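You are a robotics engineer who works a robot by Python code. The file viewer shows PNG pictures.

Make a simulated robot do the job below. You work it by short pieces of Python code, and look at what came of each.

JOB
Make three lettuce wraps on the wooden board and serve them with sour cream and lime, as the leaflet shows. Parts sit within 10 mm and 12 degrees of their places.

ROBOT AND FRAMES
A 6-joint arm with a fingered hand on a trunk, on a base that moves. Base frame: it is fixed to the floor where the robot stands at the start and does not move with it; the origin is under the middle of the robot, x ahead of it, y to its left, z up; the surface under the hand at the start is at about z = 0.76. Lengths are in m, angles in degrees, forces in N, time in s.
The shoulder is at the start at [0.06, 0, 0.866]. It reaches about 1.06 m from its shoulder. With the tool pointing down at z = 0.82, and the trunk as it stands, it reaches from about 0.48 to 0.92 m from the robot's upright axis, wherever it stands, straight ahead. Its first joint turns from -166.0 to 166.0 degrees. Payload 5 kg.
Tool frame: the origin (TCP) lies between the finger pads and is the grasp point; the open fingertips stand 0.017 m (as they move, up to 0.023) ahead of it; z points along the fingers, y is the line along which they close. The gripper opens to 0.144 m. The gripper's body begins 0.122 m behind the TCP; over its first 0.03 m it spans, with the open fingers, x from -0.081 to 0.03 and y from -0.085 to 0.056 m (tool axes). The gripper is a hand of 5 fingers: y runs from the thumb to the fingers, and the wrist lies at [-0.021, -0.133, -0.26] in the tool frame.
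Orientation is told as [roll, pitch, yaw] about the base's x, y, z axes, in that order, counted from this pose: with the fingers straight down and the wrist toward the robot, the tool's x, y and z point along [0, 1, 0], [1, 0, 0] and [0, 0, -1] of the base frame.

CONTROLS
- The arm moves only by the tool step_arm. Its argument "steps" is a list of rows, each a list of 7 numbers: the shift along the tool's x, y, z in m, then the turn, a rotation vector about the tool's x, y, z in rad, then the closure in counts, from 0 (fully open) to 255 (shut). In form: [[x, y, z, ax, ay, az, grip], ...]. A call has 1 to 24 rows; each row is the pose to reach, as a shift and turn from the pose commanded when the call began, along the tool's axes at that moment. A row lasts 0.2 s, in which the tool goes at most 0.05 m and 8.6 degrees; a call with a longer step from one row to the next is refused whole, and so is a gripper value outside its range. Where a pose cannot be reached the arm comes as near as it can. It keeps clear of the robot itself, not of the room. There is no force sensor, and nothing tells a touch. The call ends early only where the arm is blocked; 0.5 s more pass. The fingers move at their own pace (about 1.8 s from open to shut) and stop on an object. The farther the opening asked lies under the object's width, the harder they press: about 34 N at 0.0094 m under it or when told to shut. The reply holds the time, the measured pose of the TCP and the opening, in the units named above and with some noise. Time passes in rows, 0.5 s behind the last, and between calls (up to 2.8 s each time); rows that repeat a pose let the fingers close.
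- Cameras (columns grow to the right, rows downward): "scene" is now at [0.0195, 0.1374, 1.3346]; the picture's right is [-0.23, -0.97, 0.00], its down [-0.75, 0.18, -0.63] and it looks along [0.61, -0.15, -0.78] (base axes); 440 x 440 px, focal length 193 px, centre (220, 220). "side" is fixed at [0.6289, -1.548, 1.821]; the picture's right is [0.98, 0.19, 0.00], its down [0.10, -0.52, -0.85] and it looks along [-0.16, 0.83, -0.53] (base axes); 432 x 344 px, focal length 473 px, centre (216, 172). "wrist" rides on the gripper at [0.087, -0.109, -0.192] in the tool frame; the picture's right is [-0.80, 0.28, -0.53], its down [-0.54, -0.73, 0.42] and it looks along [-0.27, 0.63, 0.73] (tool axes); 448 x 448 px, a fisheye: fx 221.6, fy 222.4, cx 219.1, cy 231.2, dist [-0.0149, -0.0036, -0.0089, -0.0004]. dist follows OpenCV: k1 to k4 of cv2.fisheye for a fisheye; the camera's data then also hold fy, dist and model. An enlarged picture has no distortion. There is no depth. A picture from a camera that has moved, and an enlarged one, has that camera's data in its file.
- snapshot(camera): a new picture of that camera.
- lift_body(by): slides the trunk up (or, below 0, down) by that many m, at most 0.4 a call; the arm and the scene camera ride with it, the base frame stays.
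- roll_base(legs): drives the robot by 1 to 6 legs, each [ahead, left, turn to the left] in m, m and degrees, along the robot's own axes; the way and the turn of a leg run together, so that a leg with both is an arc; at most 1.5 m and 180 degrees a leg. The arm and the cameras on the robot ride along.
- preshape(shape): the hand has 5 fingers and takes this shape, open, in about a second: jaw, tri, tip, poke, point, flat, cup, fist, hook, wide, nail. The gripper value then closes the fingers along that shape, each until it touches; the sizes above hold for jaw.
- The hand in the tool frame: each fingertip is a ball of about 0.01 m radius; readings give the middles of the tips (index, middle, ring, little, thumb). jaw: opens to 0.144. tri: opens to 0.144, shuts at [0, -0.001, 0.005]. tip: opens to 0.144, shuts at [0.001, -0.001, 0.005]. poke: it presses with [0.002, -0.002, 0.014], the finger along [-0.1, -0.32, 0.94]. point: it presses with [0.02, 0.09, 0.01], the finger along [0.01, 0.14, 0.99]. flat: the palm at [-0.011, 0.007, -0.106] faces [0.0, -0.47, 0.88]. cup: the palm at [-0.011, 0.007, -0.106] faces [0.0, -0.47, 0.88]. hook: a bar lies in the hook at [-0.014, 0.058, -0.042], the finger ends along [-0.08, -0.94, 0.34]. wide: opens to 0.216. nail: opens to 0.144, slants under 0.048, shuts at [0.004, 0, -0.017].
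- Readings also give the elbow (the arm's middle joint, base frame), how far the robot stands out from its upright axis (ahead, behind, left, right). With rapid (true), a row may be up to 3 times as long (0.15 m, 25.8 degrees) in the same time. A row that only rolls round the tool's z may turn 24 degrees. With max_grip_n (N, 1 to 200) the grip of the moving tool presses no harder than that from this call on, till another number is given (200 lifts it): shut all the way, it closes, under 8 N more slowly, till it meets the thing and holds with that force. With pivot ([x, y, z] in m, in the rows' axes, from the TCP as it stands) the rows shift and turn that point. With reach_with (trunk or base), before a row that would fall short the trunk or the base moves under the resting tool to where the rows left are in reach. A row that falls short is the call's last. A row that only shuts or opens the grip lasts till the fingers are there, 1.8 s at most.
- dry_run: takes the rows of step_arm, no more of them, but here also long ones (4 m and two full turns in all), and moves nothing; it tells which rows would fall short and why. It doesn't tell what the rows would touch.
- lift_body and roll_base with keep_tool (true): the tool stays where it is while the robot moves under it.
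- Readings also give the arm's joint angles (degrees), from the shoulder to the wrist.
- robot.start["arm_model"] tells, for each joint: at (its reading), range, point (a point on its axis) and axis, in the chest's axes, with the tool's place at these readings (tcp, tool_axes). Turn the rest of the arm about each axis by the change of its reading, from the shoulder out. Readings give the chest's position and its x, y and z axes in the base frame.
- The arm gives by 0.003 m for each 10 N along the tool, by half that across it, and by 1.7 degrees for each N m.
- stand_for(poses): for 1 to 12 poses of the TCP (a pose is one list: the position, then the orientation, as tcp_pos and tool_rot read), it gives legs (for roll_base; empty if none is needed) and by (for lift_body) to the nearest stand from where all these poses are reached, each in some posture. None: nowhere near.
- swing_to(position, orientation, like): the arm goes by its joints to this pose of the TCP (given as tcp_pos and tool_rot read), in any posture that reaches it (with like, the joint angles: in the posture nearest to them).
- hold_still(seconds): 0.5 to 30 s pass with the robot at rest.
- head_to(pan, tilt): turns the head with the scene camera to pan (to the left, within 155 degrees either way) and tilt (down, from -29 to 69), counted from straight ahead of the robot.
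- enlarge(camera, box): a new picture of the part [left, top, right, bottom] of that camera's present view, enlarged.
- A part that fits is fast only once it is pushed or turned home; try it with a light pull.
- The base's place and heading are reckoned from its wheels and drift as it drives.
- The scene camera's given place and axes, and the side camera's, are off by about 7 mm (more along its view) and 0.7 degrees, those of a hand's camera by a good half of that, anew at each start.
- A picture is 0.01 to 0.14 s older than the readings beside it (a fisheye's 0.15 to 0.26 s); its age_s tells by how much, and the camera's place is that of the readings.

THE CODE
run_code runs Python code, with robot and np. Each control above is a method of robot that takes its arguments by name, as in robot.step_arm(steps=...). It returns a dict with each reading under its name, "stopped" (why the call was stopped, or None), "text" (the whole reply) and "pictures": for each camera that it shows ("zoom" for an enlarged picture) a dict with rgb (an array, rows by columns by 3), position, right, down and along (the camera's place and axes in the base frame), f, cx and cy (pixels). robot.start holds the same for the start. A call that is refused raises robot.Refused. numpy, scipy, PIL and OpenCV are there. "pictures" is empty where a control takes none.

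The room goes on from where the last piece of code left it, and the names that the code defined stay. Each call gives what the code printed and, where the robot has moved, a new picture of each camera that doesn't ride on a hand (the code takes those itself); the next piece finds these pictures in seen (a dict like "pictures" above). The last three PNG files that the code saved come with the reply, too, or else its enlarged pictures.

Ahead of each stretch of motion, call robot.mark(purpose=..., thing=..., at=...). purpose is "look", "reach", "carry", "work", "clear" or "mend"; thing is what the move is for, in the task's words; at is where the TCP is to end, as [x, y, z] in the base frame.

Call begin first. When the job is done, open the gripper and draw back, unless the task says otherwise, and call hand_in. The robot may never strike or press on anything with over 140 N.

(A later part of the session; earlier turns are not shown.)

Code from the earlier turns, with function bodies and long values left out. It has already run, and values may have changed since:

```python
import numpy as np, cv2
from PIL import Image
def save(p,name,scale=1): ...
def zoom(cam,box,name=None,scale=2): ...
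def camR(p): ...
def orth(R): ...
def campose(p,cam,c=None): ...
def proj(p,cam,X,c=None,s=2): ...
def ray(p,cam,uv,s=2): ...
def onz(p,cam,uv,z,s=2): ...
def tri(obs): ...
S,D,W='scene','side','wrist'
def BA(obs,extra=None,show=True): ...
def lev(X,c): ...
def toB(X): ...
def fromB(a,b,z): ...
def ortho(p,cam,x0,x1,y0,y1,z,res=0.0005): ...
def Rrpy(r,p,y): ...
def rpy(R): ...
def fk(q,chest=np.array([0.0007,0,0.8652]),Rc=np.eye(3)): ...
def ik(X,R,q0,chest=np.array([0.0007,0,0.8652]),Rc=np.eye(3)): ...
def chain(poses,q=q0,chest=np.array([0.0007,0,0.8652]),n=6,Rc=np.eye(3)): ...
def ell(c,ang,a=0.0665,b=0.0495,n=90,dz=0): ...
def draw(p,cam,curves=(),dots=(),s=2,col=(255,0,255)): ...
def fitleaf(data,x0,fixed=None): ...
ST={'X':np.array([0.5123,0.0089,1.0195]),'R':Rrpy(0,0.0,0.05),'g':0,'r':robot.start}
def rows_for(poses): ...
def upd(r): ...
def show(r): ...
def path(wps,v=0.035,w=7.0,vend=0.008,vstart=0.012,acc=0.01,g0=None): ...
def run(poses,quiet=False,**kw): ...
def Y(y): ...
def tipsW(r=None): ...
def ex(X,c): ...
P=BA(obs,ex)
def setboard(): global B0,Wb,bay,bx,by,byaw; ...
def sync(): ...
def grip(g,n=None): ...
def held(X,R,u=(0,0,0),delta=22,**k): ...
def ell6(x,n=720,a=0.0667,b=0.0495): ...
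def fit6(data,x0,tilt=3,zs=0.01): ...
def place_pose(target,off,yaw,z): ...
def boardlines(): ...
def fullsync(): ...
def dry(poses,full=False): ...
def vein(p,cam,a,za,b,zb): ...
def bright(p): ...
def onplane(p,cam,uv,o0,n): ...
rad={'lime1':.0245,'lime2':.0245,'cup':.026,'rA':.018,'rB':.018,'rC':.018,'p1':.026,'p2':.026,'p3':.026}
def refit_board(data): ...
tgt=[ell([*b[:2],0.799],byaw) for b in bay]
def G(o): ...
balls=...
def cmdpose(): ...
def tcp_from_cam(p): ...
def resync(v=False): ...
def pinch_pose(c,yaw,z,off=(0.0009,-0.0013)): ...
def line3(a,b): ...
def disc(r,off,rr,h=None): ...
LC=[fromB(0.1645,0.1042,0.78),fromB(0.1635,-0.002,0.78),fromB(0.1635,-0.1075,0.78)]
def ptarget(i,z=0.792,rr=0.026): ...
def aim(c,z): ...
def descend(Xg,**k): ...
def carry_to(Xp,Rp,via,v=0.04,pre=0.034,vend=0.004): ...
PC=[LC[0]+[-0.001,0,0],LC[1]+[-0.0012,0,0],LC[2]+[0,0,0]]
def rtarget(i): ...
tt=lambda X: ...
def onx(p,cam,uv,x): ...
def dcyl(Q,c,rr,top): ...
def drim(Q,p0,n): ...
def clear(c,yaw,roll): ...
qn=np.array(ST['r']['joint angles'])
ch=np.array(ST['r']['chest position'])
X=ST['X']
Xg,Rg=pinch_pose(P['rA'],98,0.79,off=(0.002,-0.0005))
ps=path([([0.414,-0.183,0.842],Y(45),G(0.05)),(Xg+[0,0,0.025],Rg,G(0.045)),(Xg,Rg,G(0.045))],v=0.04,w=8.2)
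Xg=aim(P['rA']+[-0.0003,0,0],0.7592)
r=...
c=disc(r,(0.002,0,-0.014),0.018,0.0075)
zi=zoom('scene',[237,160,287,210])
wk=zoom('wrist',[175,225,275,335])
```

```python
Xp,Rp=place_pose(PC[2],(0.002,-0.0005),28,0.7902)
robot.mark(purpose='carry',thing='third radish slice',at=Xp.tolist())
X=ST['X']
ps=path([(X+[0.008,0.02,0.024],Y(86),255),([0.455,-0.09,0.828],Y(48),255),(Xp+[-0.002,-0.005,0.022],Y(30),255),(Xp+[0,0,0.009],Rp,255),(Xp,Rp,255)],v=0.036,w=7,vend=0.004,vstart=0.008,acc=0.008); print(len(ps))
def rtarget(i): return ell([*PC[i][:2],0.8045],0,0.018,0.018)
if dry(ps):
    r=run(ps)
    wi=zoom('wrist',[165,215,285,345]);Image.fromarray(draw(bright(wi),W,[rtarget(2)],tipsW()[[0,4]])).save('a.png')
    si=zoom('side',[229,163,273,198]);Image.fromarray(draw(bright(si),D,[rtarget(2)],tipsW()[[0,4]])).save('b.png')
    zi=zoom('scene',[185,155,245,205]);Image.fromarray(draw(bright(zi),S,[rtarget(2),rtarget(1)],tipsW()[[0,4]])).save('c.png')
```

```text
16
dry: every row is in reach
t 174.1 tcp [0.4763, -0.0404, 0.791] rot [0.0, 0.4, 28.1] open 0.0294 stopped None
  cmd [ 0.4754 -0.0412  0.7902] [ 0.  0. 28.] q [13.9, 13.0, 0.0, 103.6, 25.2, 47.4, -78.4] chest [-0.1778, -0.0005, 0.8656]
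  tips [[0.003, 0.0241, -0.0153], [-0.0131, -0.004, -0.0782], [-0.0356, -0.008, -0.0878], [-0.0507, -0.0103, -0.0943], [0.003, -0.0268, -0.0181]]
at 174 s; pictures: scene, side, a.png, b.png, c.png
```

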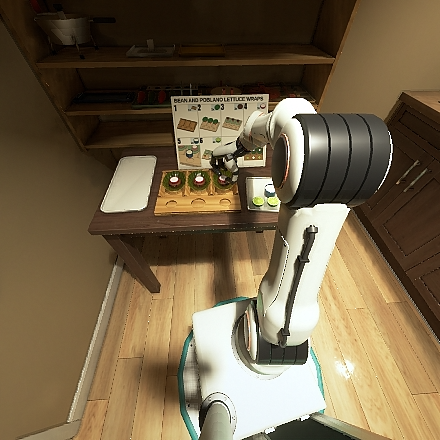

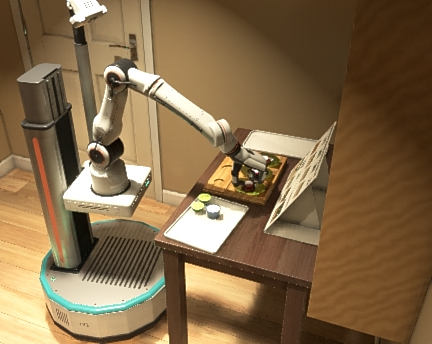

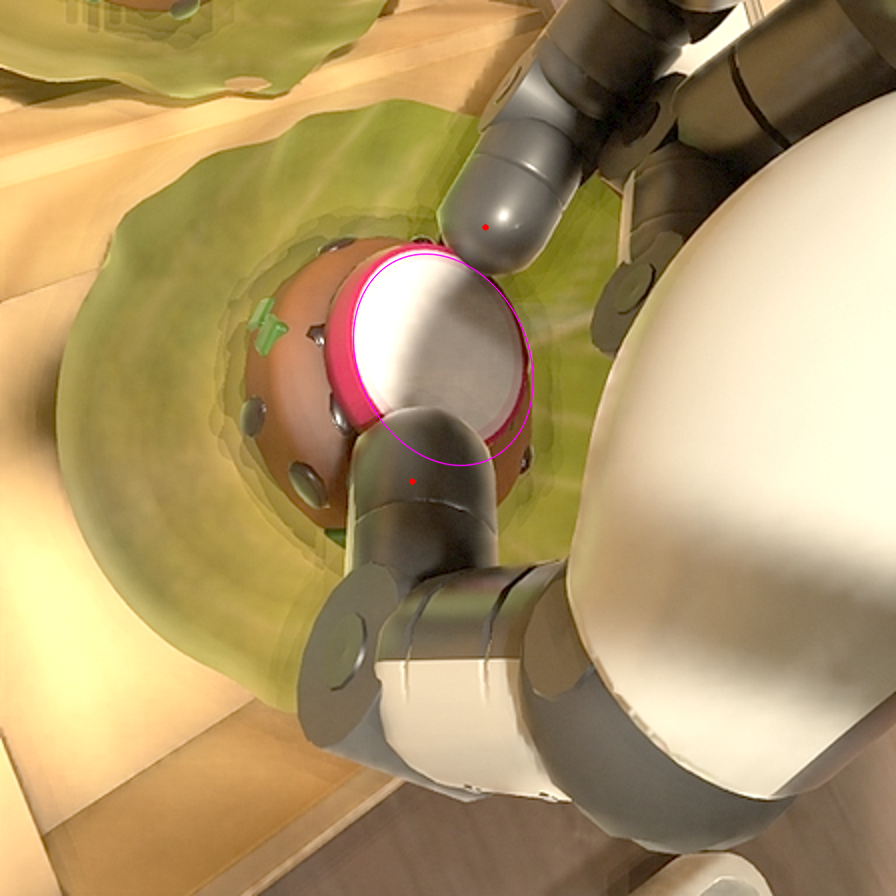

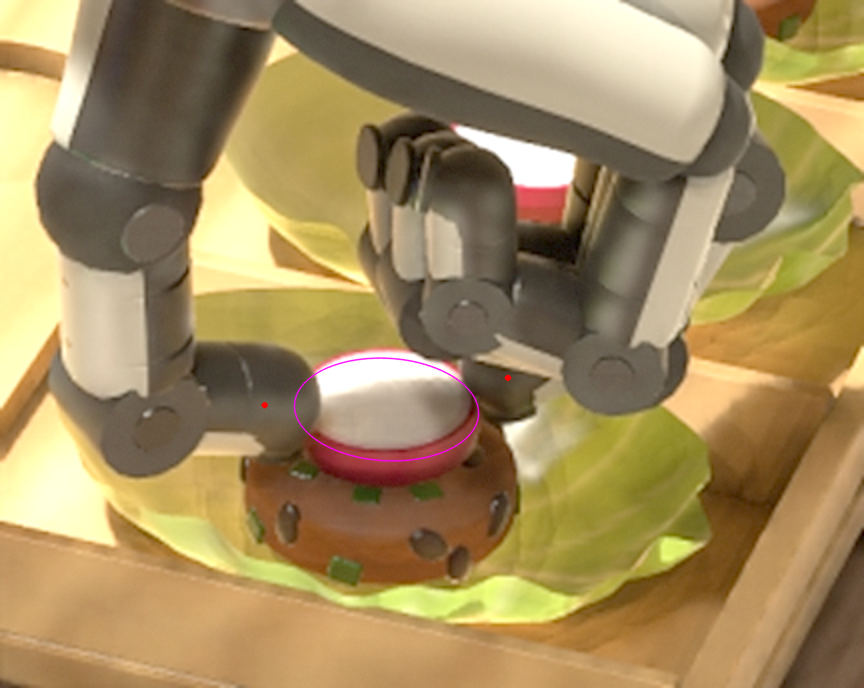

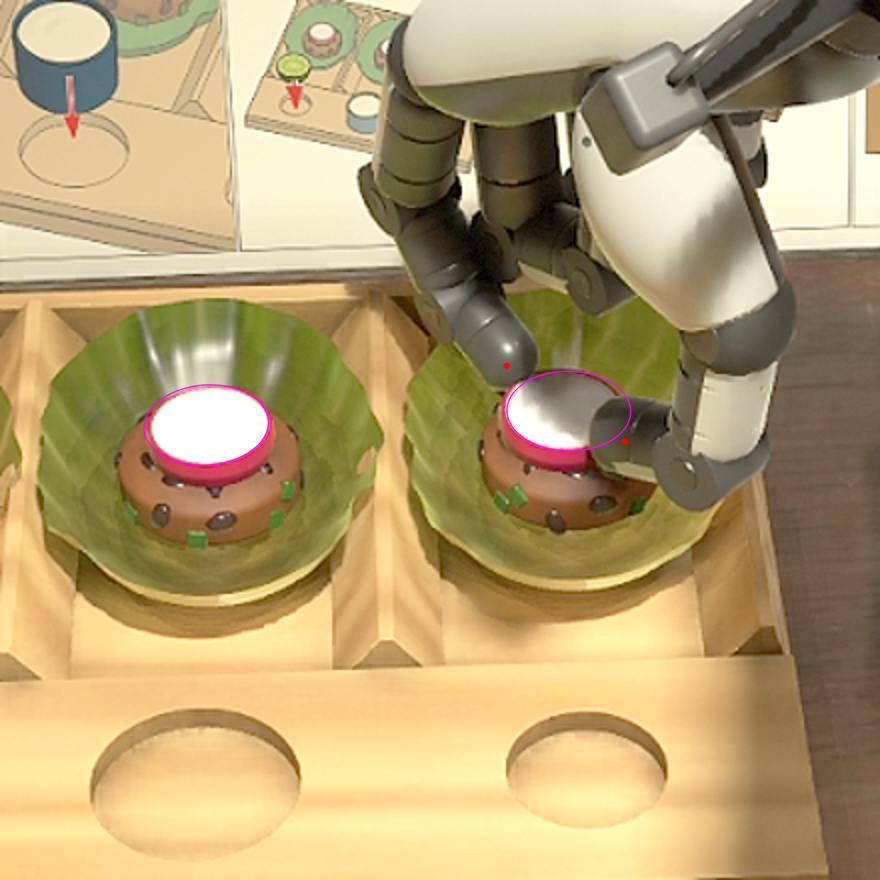

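```python
robot.mark(purpose='clear',thing='third radish slice',at=[0.44,-0.10,0.85])
r=grip(G(0.045)); X=ST['X']
r=run(path([(X+[0,0,0.025],ST['R'],G(0.046)),([0.435,-0.11,0.852],Y(34),G(0.047))],v=0.035,vstart=0.008,vend=0.02),quiet=True)
Xg,Rg=pinch_pose(P['cup'],42,0.828,off=(0,-0.001))
robot.mark(purpose='reach',thing='sour cream cup',at=[Xg[0],Xg[1],0.795])
r=upd(robot.preshape(shape='tip')); ST['g']=0
ps=path([(Xg+[0.006,0.01,0.018],Rg,G(0.07)),(Xg,Rg,G(0.068))],v=0.028); print(len(ps))
if dry(ps+[(Xg-[0,0,0.033],Rg,G(0.068))]):
    r=run(ps); resync(True)
    circ=[ell(P[k],0,rad[k],rad[k]) for k in ('cup','lime1','lime2')]
    wi=zoom('wrist',[135,215,295,385]);Image.fromarray(draw(wi,W,circ+balls(),tipsW()[[0,4]])).save('a.png')
    si=zoom('side',[185,180,245,228]);Image.fromarray(draw(bright(si),D,circ,tipsW()[[0,4]])).save('b.png')
    zi=zoom('scene',[152,150,242,220]);Image.fromarray(draw(bright(zi),S,tgt+[rtarget(i) for i in range(3)]+boardlines())).save('c.png')
```

```text
t 175.6 tcp [0.4753, -0.0414, 0.7908] rot [-0.2, 0.3, 28.1] open 0.0432 stopped None
  cmd [ 0.4754 -0.0412  0.7902] [ 0.  0. 28.] q [14.0, 13.1, 0.0, 103.8, 25.6, 47.2, -78.8] chest [-0.1777, -0.0005, 0.8656]
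  tips [[0.0021, 0.0336, -0.0162], [-0.0124, -0.0066, -0.0672], [-0.0364, -0.0084, -0.0805], [-0.0513, -0.0098, -0.0897], [0.0019, -0.0343, -0.0179]]
8
dry: every row is in reach
t 180.6 tcp [0.371, -0.2142, 0.8278] rot [0.3, -0.1, 41.8] open 0.0674 stopped None
  cmd [ 0.3709 -0.2138  0.828 ] [ 0.  0. 42.] q [38.2, 13.1, 0.0, 98.3, 17.4, 79.6, -118.0] chest [-0.1779, -0.0009, 0.8656]
  tips [[0.0001, 0.0442, 0.0059], [-0.0121, -0.0049, -0.0663], [-0.0359, -0.0095, -0.0781], [-0.0509, -0.0113, -0.0885], [-0.0004, -0.0463, 0.0036]]
resync [ 0.0002  0.0001 -0.0001] [ 0.  0. 42.]
at 181 s; pictures: scene, side, a.png, b.png, c.png
```

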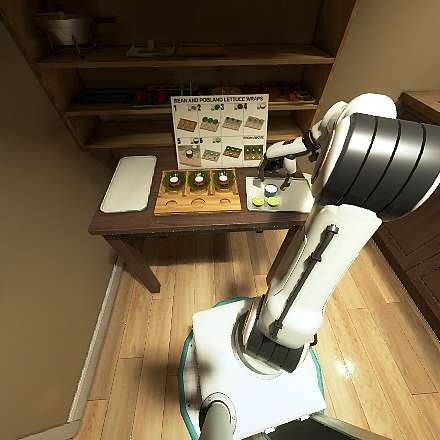

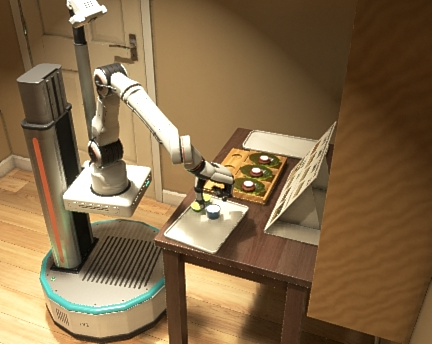

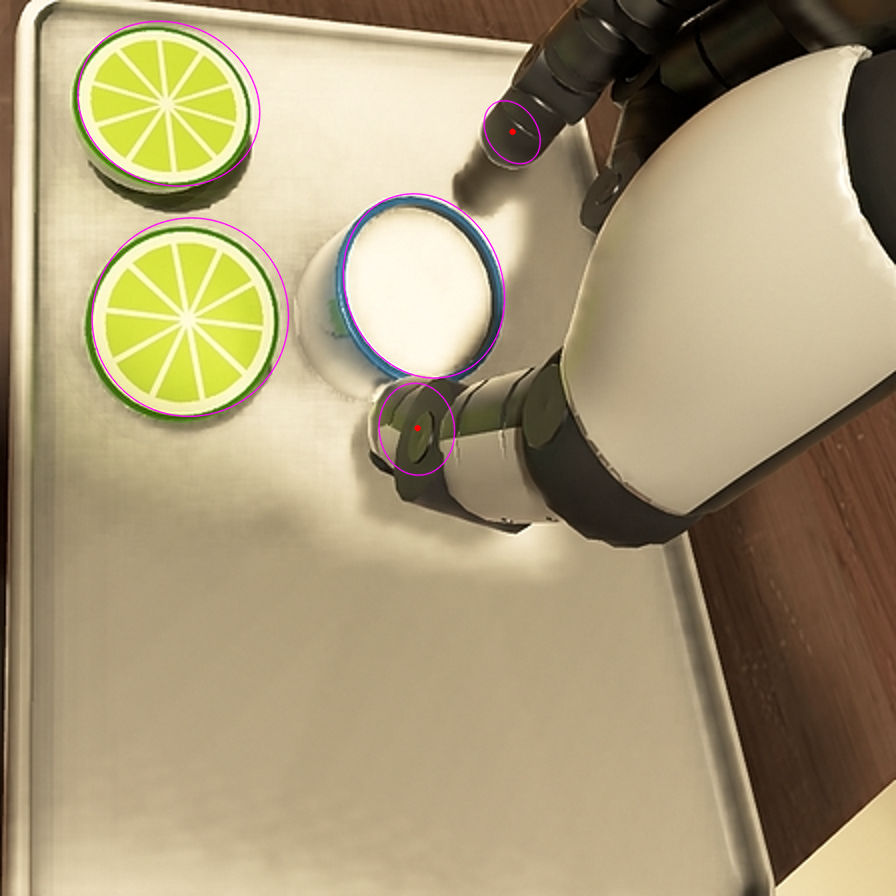

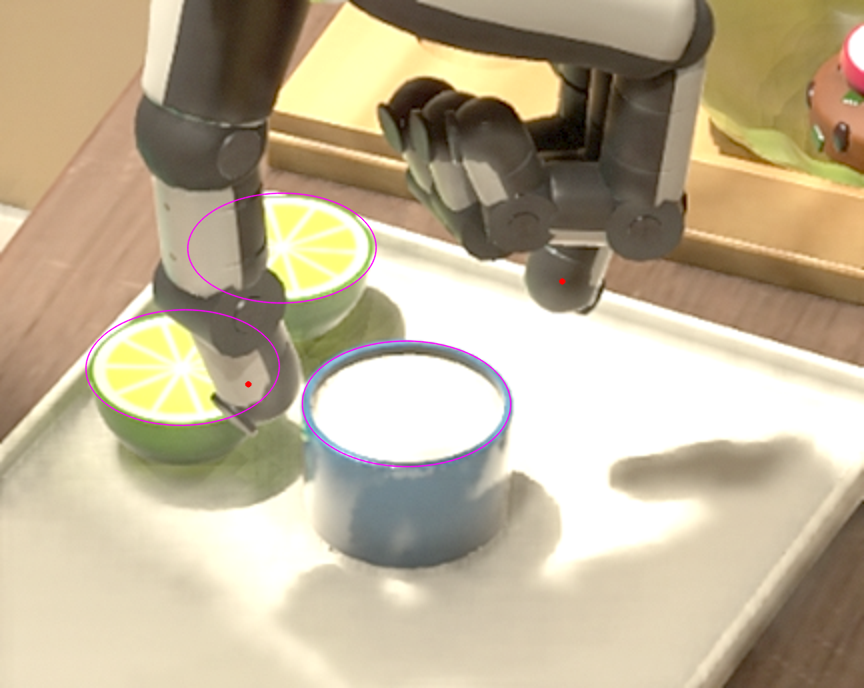

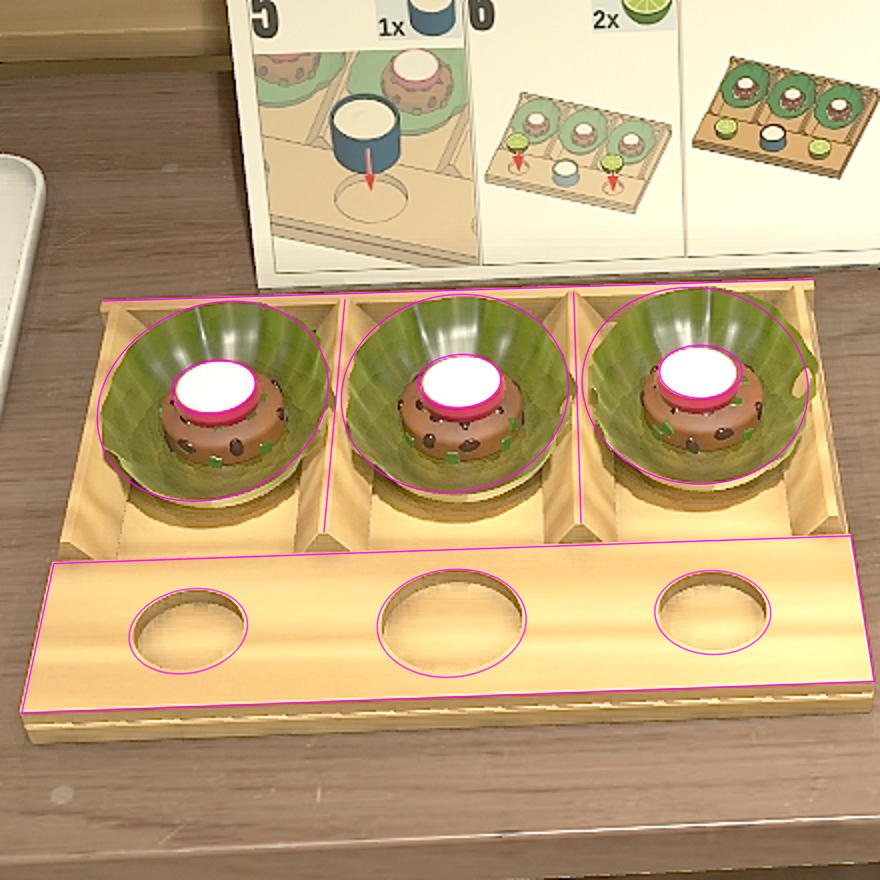

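```python
def squeeze(n):
    r=grip(255,n)
    if r['fingertips'][1][2]>-0.072: r=run([(ST['X'],ST['R'],255)]*2)
    return r
Xg=aim(P['cup']+[-0.0005,0.0002,0],0.7945); print(Xg)
robot.mark(purpose='reach',thing='sour cream cup',at=Xg.tolist())
r=descend(Xg)
if abs(r['tcp_pos'][2]-Xg[2])<0.003:
    r=squeeze(8)
    robot.mark(purpose='carry',thing='sour cream cup',at=[*P['hM'][:2],0.803])
    r=run(path([(ST['X']+[0,0,0.045],ST['R'],255)],v=0.016,vstart=0.004,acc=0.005))
c=disc(r,(0,-0.001,-0.0063),0.026,0.034)
si=zoom('side',[190,180,240,220]);Image.fromarray(draw(bright(si),D,c,tipsW()[[0,4]])).save('a.png')
wi=zoom('wrist',[160,225,270,335]);Image.fromarray(draw(wi,W,c,tipsW()[[0,4]])).save('b.png')
zi=zoom('scene',[252,160,297,205]);Image.fromarray(draw(bright(zi),S,c,tipsW()[[0,4]])).save('c.png')
```

```text
[ 0.37039427 -0.21301637  0.7945    ]
t 181.8 tcp [0.37, -0.2127, 0.7956] rot [0.3, 0.0, 41.8] open 0.0671 stopped None
  cmd [ 0.3704 -0.213   0.7945] [ 0.  0. 42.] q [38.2, 14.7, 0.0, 101.2, 20.2, 75.3, -119.8] chest [-0.1779, -0.0009, 0.8656]
  tips [[0.0001, 0.0442, 0.0059], [-0.0121, -0.0049, -0.0663], [-0.0359, -0.0095, -0.0781], [-0.0509, -0.0113, -0.0885], [-0.0004, -0.0463, 0.0036]]
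t 184.1 tcp [0.3703, -0.2143, 0.7931] rot [0.3, -0.1, 41.8] open 0.0494 stopped None
  cmd [ 0.3704 -0.213   0.7945] [ 0.  0. 42.] q [38.2, 14.6, 0.0, 101.3, 20.2, 75.4, -119.8] chest [-0.1779, -0.0009, 0.8656]
  tips [[-0.0001, 0.0337, 0.0049], [-0.0127, -0.0047, -0.082], [-0.0342, -0.0085, -0.0908], [-0.0521, -0.0083, -0.0989], [0.0, -0.0352, 0.0047]]
t 185.8 tcp [0.3708, -0.2137, 0.8389] rot [0.2, 0.0, 41.8] open 0.0496 stopped None
  cmd [ 0.3704 -0.213   0.8395] [ 0.  0. 42.] q [38.1, 12.4, 0.0, 97.5, 16.5, 80.9, -117.5] chest [-0.1779, -0.001, 0.8655]
  tips [[-0.0001, 0.0337, 0.0049], [-0.0116, -0.0029, -0.0828], [-0.035, -0.0066, -0.093], [-0.0517, -0.008, -0.0996], [0.0, -0.0352, 0.0047]]
at 186 s; pictures: scene, side, a.png, b.png, c.png
```

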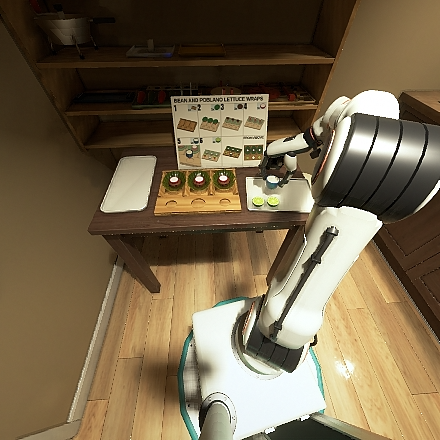

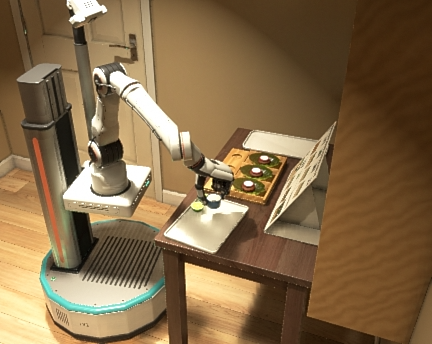

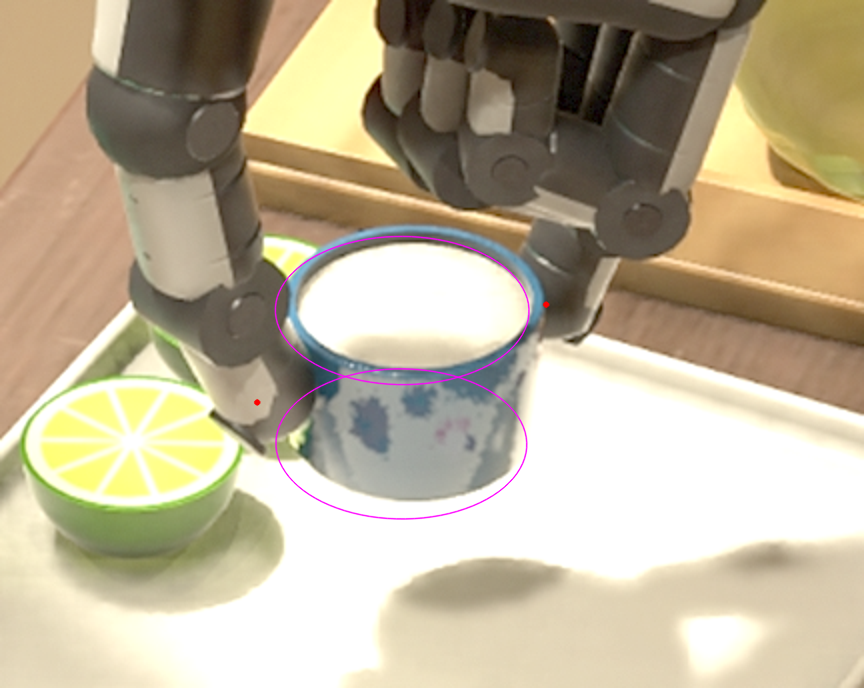

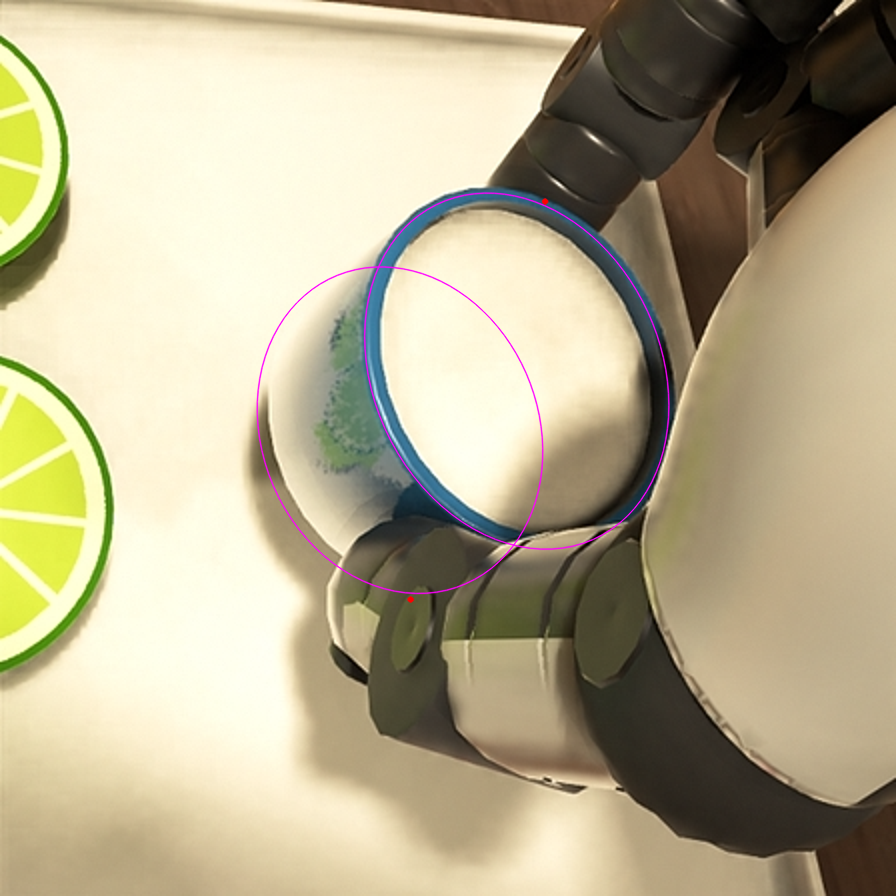

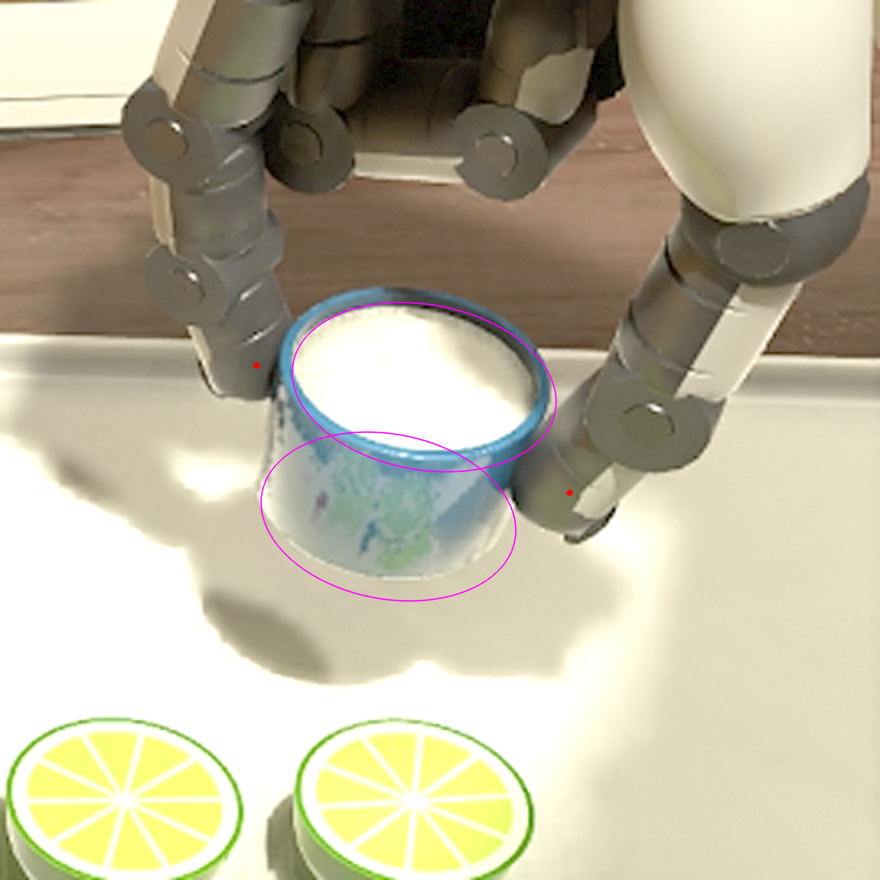

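```python
Xm,Rm=np.array(r['tcp_pos']),Rrpy(*r['tool_rot'])
q=tri([(si,D,(416,303)),(zi,S,(414,375))]); off=Rm.T@(q-Xm); print(q.round(4),off.round(4), (ST['R'].T@(q-ST['X'])).round(4))
offc=(0.0,0.0015)
Xp,Rp=place_pose(P['hM'],offc,35,0.8155)
robot.mark(purpose='carry',thing='sour cream cup',at=[Xp[0],Xp[1],0.8025])
ps=path([([0.37,-0.06,0.846],Y(38),255),(Xp+[0,-0.005,0.016],Rp,255),(Xp,Rp,255)],v=0.032,vend=0.005,vstart=0.008,acc=0.007); print(len(ps))
if dry(ps+[(Xp-[0,0,0.014],Rp,255)]):
    r=run(ps)
    c=[ell([*P['hM'][:2],z],0,.026,.026) for z in (0.8235,)]+[ell([*P['hM'][:2],0.7905],0,.025,.025),ell(P['hM'],0,.0285,.0285)]
    si=zoom('side',[208,150,248,182]);Image.fromarray(draw(bright(si),D,c)).save('a.png')
    wi=zoom('wrist',[150,225,270,345]);Image.fromarray(draw(wi,W,c)).save('b.png')
    zi=zoom('scene',[180,178,216,214]);Image.fromarray(draw(bright(zi),S,c)).save('c.png')
```

```text
[ 0.3726 -0.2131  0.8462] [-0.0007  0.0018 -0.0073] [-0.0015  0.0016 -0.0067]
15
dry: every row is in reach
t 189.5 tcp [0.3712, 0.0894, 0.8164] rot [0.1, 0.0, 34.8] open 0.0497 stopped None
  cmd [0.3717 0.0883 0.8155] [ 0.  0. 35.] q [0.7, -5.3, 0.0, 121.4, 23.6, 43.9, -70.0] chest [-0.1765, -0.0008, 0.8661]
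  tips [[-0.0001, 0.0337, 0.0049], [-0.0116, -0.0029, -0.0828], [-0.035, -0.0066, -0.093], [-0.0517, -0.008, -0.0996], [0.0, -0.0352, 0.0047]]
at 190 s; pictures: scene, side, a.png, b.png, c.png
```

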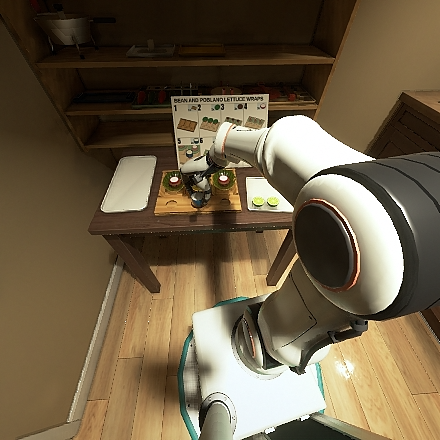

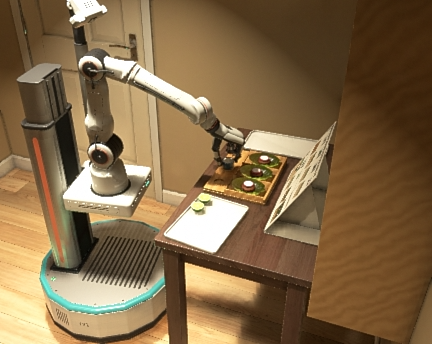

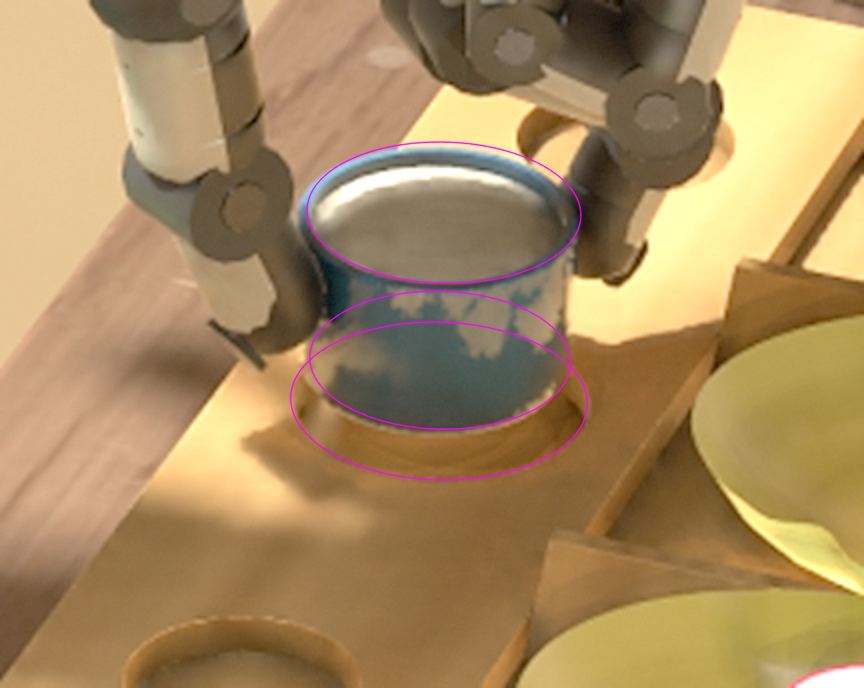

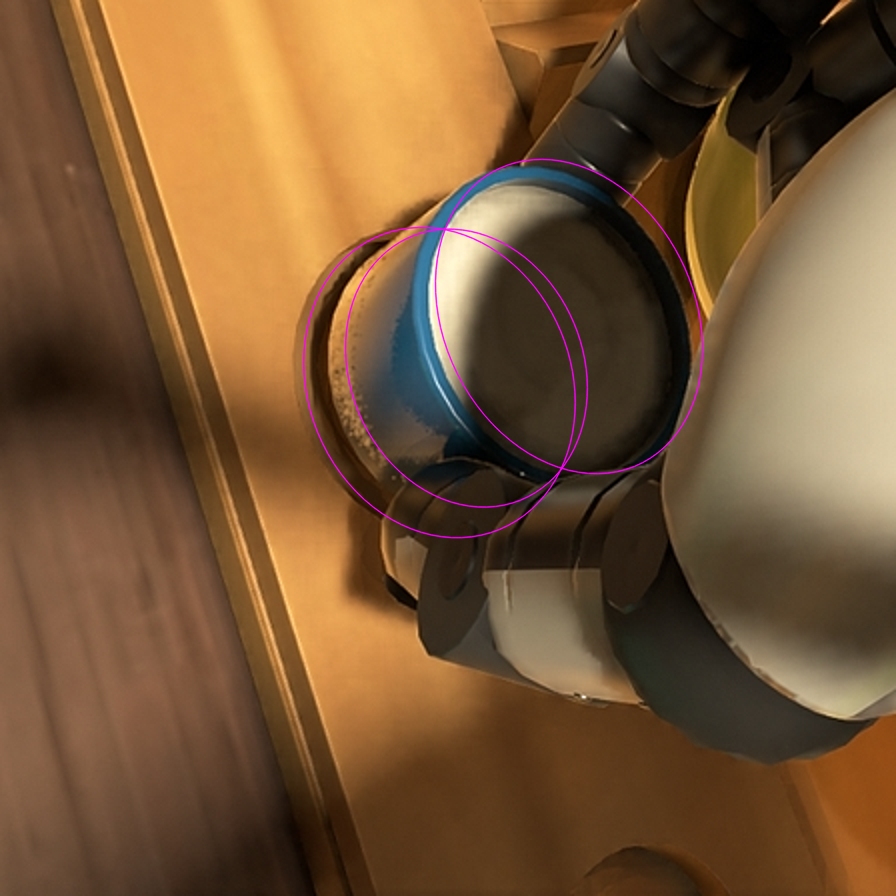

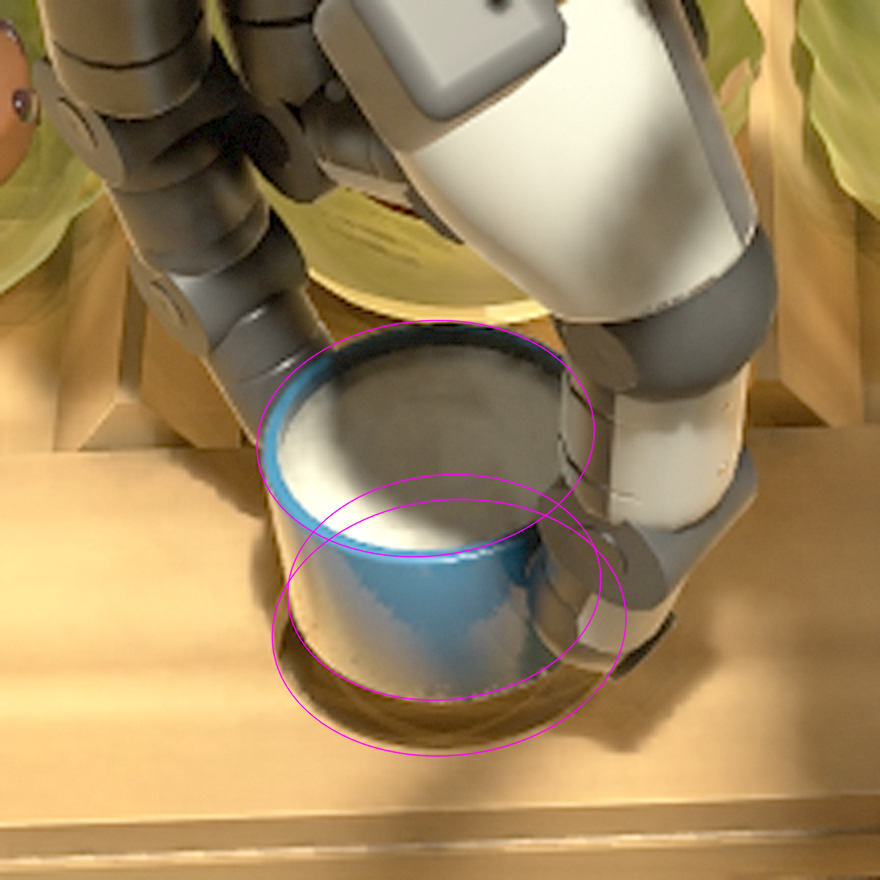

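```python
X=ST['X']+[0.0008,-0.0003,0]; Xp=X.copy(); Xp[2]=0.8025
robot.mark(purpose='carry',thing='sour cream cup',at=Xp.tolist())
r=run([(np.array([X[0],X[1],z]),ST['R'],255) for z in (0.8125,0.8085,0.8052,0.8032,0.8025)])
c=[ell([*P['hM'][:2],z],0,.026,.026) for z in (0.8085,)]+[ell(P['hM'],0,.0285,.0285)]
si=zoom('side',[208,152,248,184]);Image.fromarray(draw(bright(si),D,c)).save('a.png')
zi=zoom('scene',[180,178,216,214]);Image.fromarray(draw(bright(zi),S,c)).save('c.png')
```

```text
t 190.6 tcp [0.3734, 0.0882, 0.8038] rot [0.1, 0.0, 34.8] open 0.0497 stopped None
  cmd [0.3725 0.088  0.8025] [ 0.  0. 35.] q [0.8, -4.2, 0.0, 122.2, 25.6, 42.2, -71.5] chest [-0.1764, -0.0008, 0.866]
  tips [[-0.0001, 0.0337, 0.0049], [-0.0116, -0.0029, -0.0828], [-0.035, -0.0066, -0.093], [-0.0517, -0.008, -0.0996], [0.0, -0.0352, 0.0047]]
at 191 s; pictures: scene, side, a.png, c.png
```

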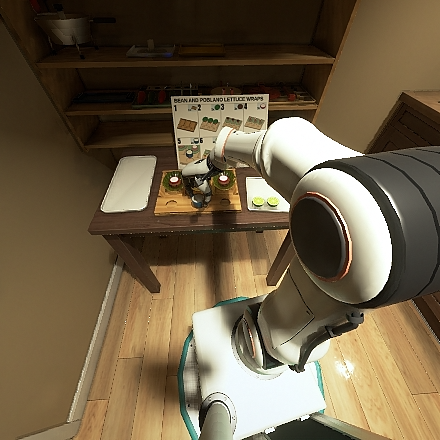

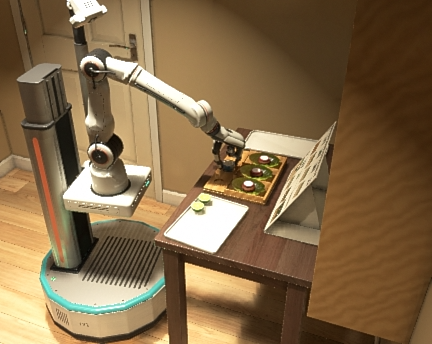

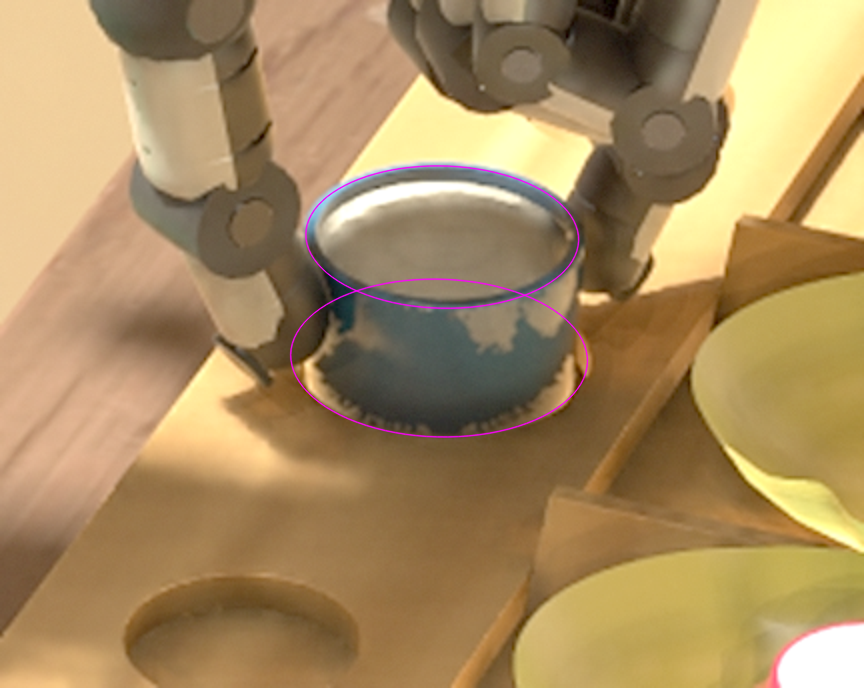

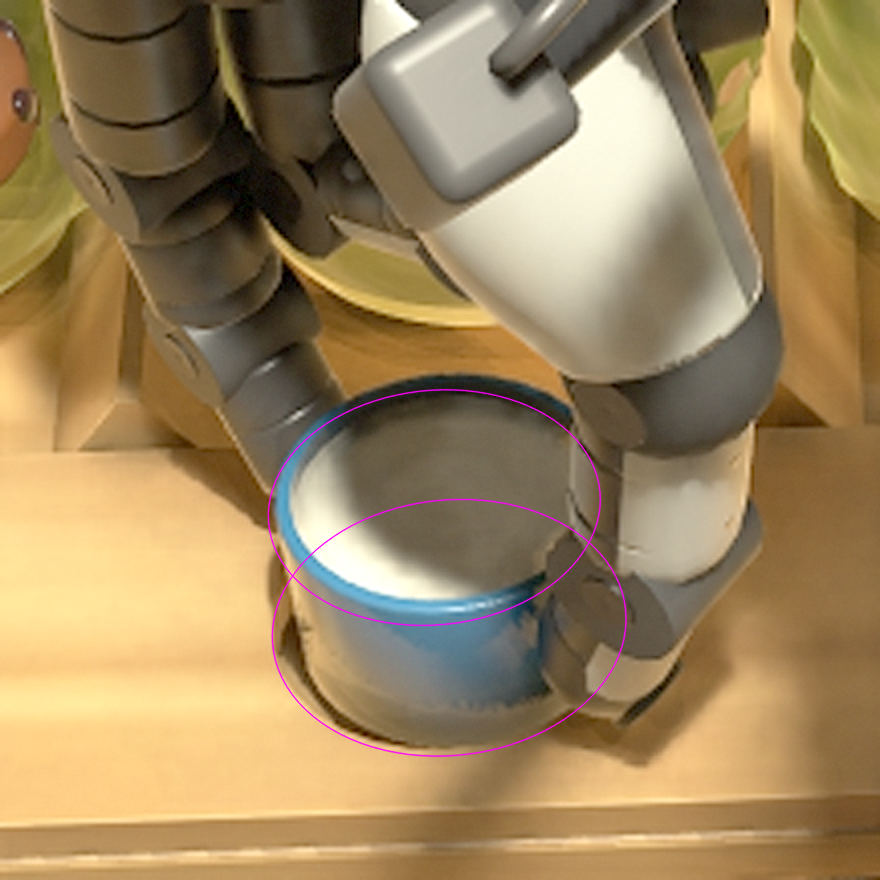

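```python
robot.mark(purpose='clear',thing='sour cream cup',at=(ST['X']+[0,0,0.04]).tolist())
r=grip(G(0.062)); X=ST['X']
rad['lime1']=rad['lime2']=0.0237
Xg,Rg=pinch_pose(P['lime2'],25,0.818,off=(0,-0.001))
ps=path([(X+[0,0,0.034],ST['R'],G(0.062)),([0.345,-0.04,0.85],Y(30),G(0.06)),(Xg+[0.002,0.008,0.016],Rg,G(0.06)),(Xg,Rg,G(0.06))],v=0.042,vstart=0.008); print(len(ps))
if dry(ps+[(Xg-[0,0,0.027],Rg,G(0.06))]):
    robot.mark(purpose='reach',thing='first lime half',at=[Xg[0],Xg[1],0.792])
    r=run(ps); resync(True)
    circ=[ell(P[k],0,rad[k],rad[k]) for k in ('lime1','lime2')]
    wi=zoom('wrist',[135,215,295,385]);Image.fromarray(draw(wi,W,circ+balls(),tipsW()[[0,4]])).save('a.png')
    si=zoom('side',[175,150,255,228]);Image.fromarray(draw(bright(si),D,circ+c,tipsW()[[0,4]])).save('b.png')
    zi=zoom('scene',[152,150,242,220]);Image.fromarray(draw(bright(zi),S,c+boardlines())).save('c.png')
```

```text
t 192.1 tcp [0.3729, 0.0887, 0.8039] rot [0.1, 0.0, 34.8] open 0.0614 stopped None
  cmd [0.3725 0.088  0.8025] [ 0.  0. 35.] q [0.7, -4.3, 0.0, 122.3, 25.6, 42.0, -71.4] chest [-0.1765, -0.0008, 0.8661]
  tips [[-0.0004, 0.0395, 0.0052], [-0.0121, -0.0049, -0.0681], [-0.0341, -0.0088, -0.0816], [-0.0519, -0.0108, -0.0901], [-0.0003, -0.0421, 0.0041]]
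13
dry: every row is in reach
t 195.1 tcp [0.3103, -0.2004, 0.8178] rot [0.3, 0.0, 24.9] open 0.0605 stopped None
  cmd [ 0.3101 -0.1986  0.818 ] [ 0.  0. 25.] q [40.9, -1.0, 0.0, 116.5, 24.0, 65.4, -105.1] chest [-0.1775, -0.0007, 0.866]
  tips [[-0.0004, 0.0395, 0.0052], [-0.0124, -0.005, -0.0671], [-0.0351, -0.01, -0.0793], [-0.0516, -0.0113, -0.0878], [-0.0001, -0.0404, 0.004]]
resync [-0.0002 -0.0002  0.    ] [ 0.  0. 25.]
at 195 s; pictures: scene, side, a.png, b.png, c.png
```

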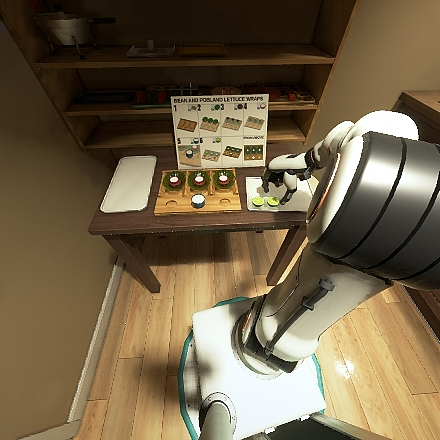

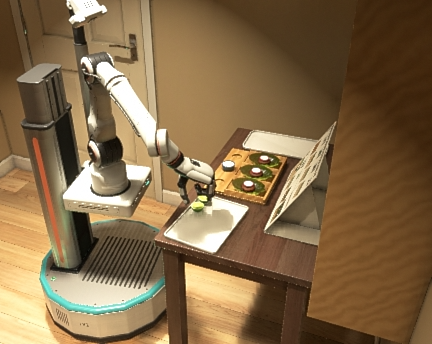

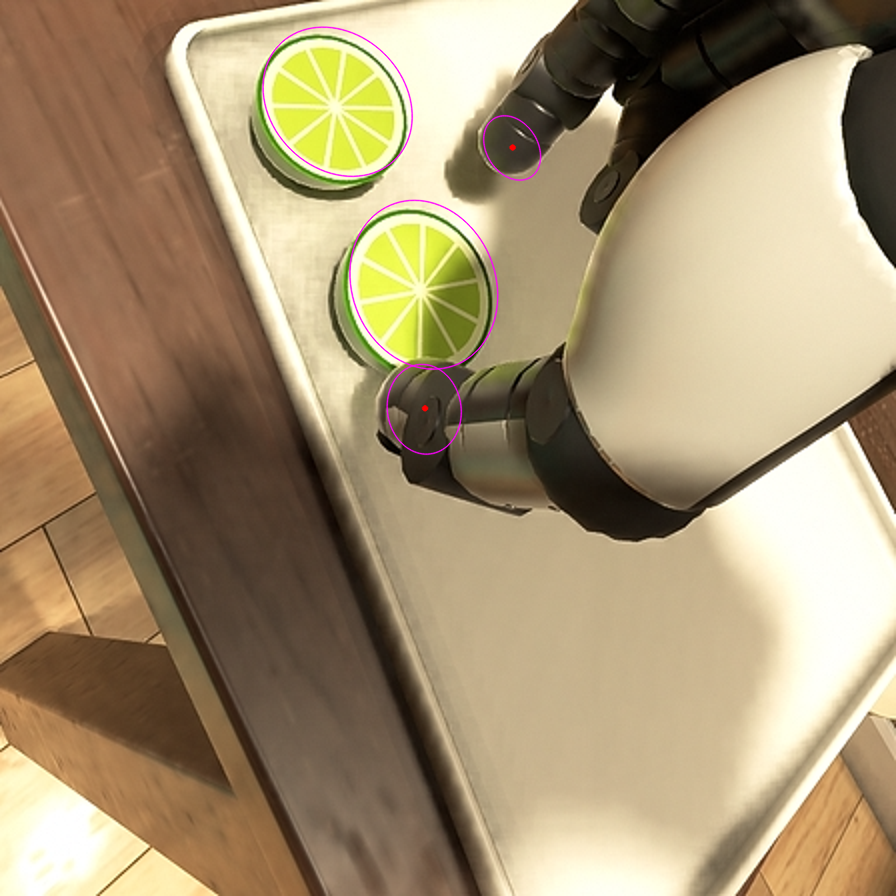

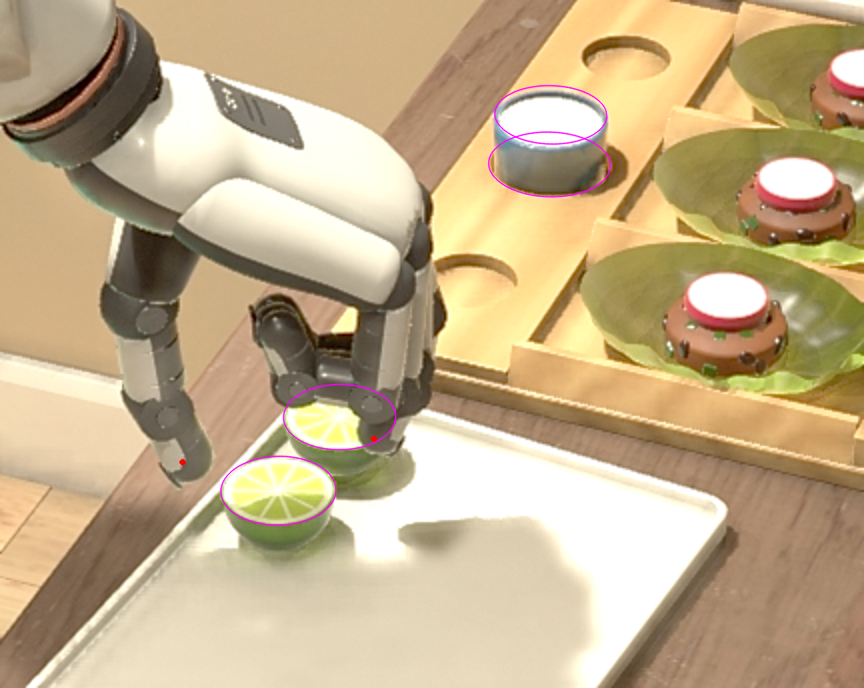

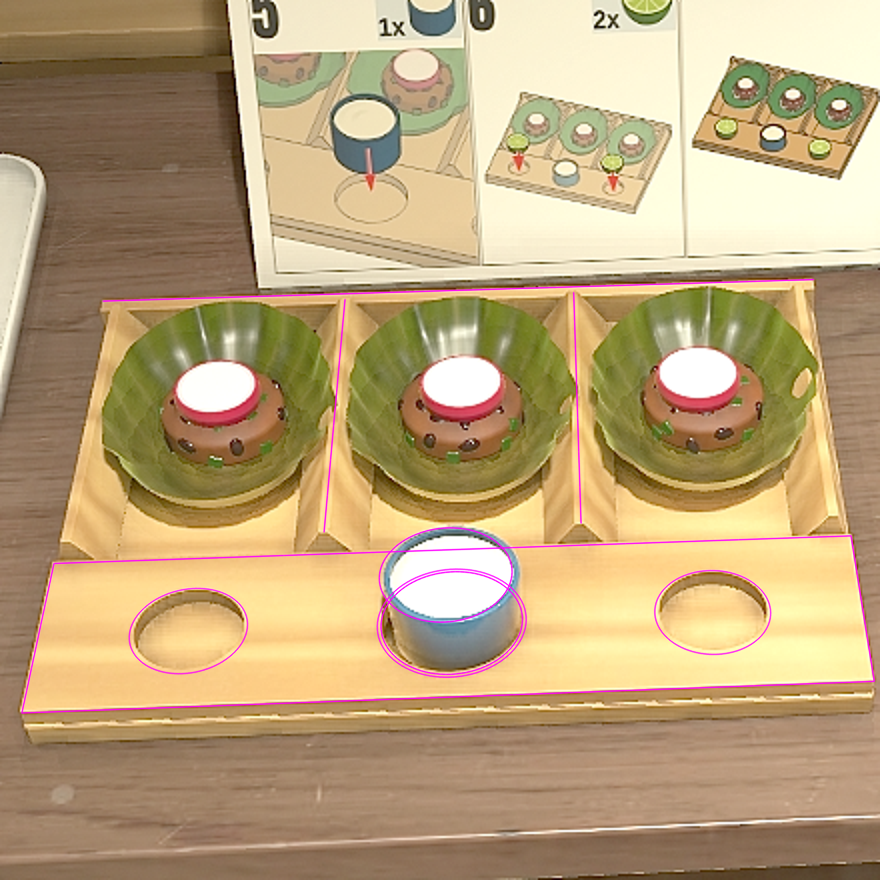

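```python
Xg=aim(P['lime2']+[-0.0008,0,0],0.7922); print(Xg)
robot.mark(purpose='reach',thing='first lime half',at=Xg.tolist())
r=descend(Xg)
if abs(r['tcp_pos'][2]-Xg[2])<0.003:
    r=squeeze(5)
    robot.mark(purpose='carry',thing='first lime half',at=[*P['hL'][:2],0.80])
    r=run(path([(ST['X']+[0,0,0.042],ST['R'],255)],v=0.016,vstart=0.004,acc=0.005))
c=disc(r,(0,0,0.0),0.0237)
si=zoom('side',[175,178,220,214]);Image.fromarray(draw(bright(si),D,c,tipsW()[[0,4]])).save('a.png')
wi=zoom('wrist',[160,225,270,335]);Image.fromarray(draw(wi,W,c,tipsW()[[0,4]])).save('b.png')
zi=zoom('scene',[252,170,297,215]);Image.fromarray(draw(bright(zi),S,c,tipsW()[[0,4]])).save('c.png')
```

```text
[ 0.30830705 -0.19712346  0.7922    ]
t 196.4 tcp [0.309, -0.1971, 0.7927] rot [0.2, 0.1, 24.9] open 0.0605 stopped None
  cmd [ 0.3083 -0.1971  0.7922] [ 0.  0. 25.] q [40.8, 0.2, 0.0, 119.1, 26.8, 61.9, -107.1] chest [-0.1775, -0.0007, 0.866]
  tips [[-0.0004, 0.0395, 0.0052], [-0.0124, -0.005, -0.0671], [-0.0351, -0.01, -0.0793], [-0.0516, -0.0113, -0.0878], [-0.0001, -0.0404, 0.004]]
t 197.7 tcp [0.3091, -0.1972, 0.7928] rot [0.2, 0.1, 24.9] open 0.0441 stopped None
  cmd [ 0.3083 -0.1971  0.7922] [ 0.  0. 25.] q [40.8, 0.1, 0.0, 119.1, 26.8, 61.9, -107.1] chest [-0.1775, -0.0007, 0.8659]
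  tips [[0.0004, 0.0321, 0.005], [-0.012, -0.0067, -0.069], [-0.035, -0.0101, -0.0827], [-0.0511, -0.0109, -0.0915], [0.0004, -0.0323, 0.004]]
t 198.4 tcp [0.3091, -0.1972, 0.7928] rot [0.2, 0.1, 24.9] open 0.0414 stopped None
  cmd [ 0.3083 -0.1971  0.7922] [ 0.  0. 25.] q [40.8, 0.1, 0.0, 119.1, 26.9, 61.9, -107.1] chest [-0.1775, -0.0007, 0.866]
  tips [[-0.0002, 0.0323, 0.0055], [-0.0112, -0.0054, -0.0804], [-0.0353, -0.0088, -0.0897], [-0.0517, -0.0087, -0.097], [0.0004, -0.0323, 0.004]]
t 200.6 tcp [0.3082, -0.1962, 0.8339] rot [0.2, 0.1, 24.9] open 0.0414 stopped None
  cmd [ 0.3083 -0.1971  0.8342] [ 0.  0. 25.] q [40.7, -2.5, 0.0, 115.8, 22.3, 67.2, -103.9] chest [-0.1775, -0.0006, 0.8659]
  tips [[-0.0002, 0.0323, 0.0055], [-0.0117, -0.0054, -0.0813], [-0.0362, -0.008, -0.0892], [-0.0526, -0.0082, -0.0974], [0.0004, -0.0323, 0.004]]
at 201 s; pictures: scene, side, a.png, b.png, c.png
```

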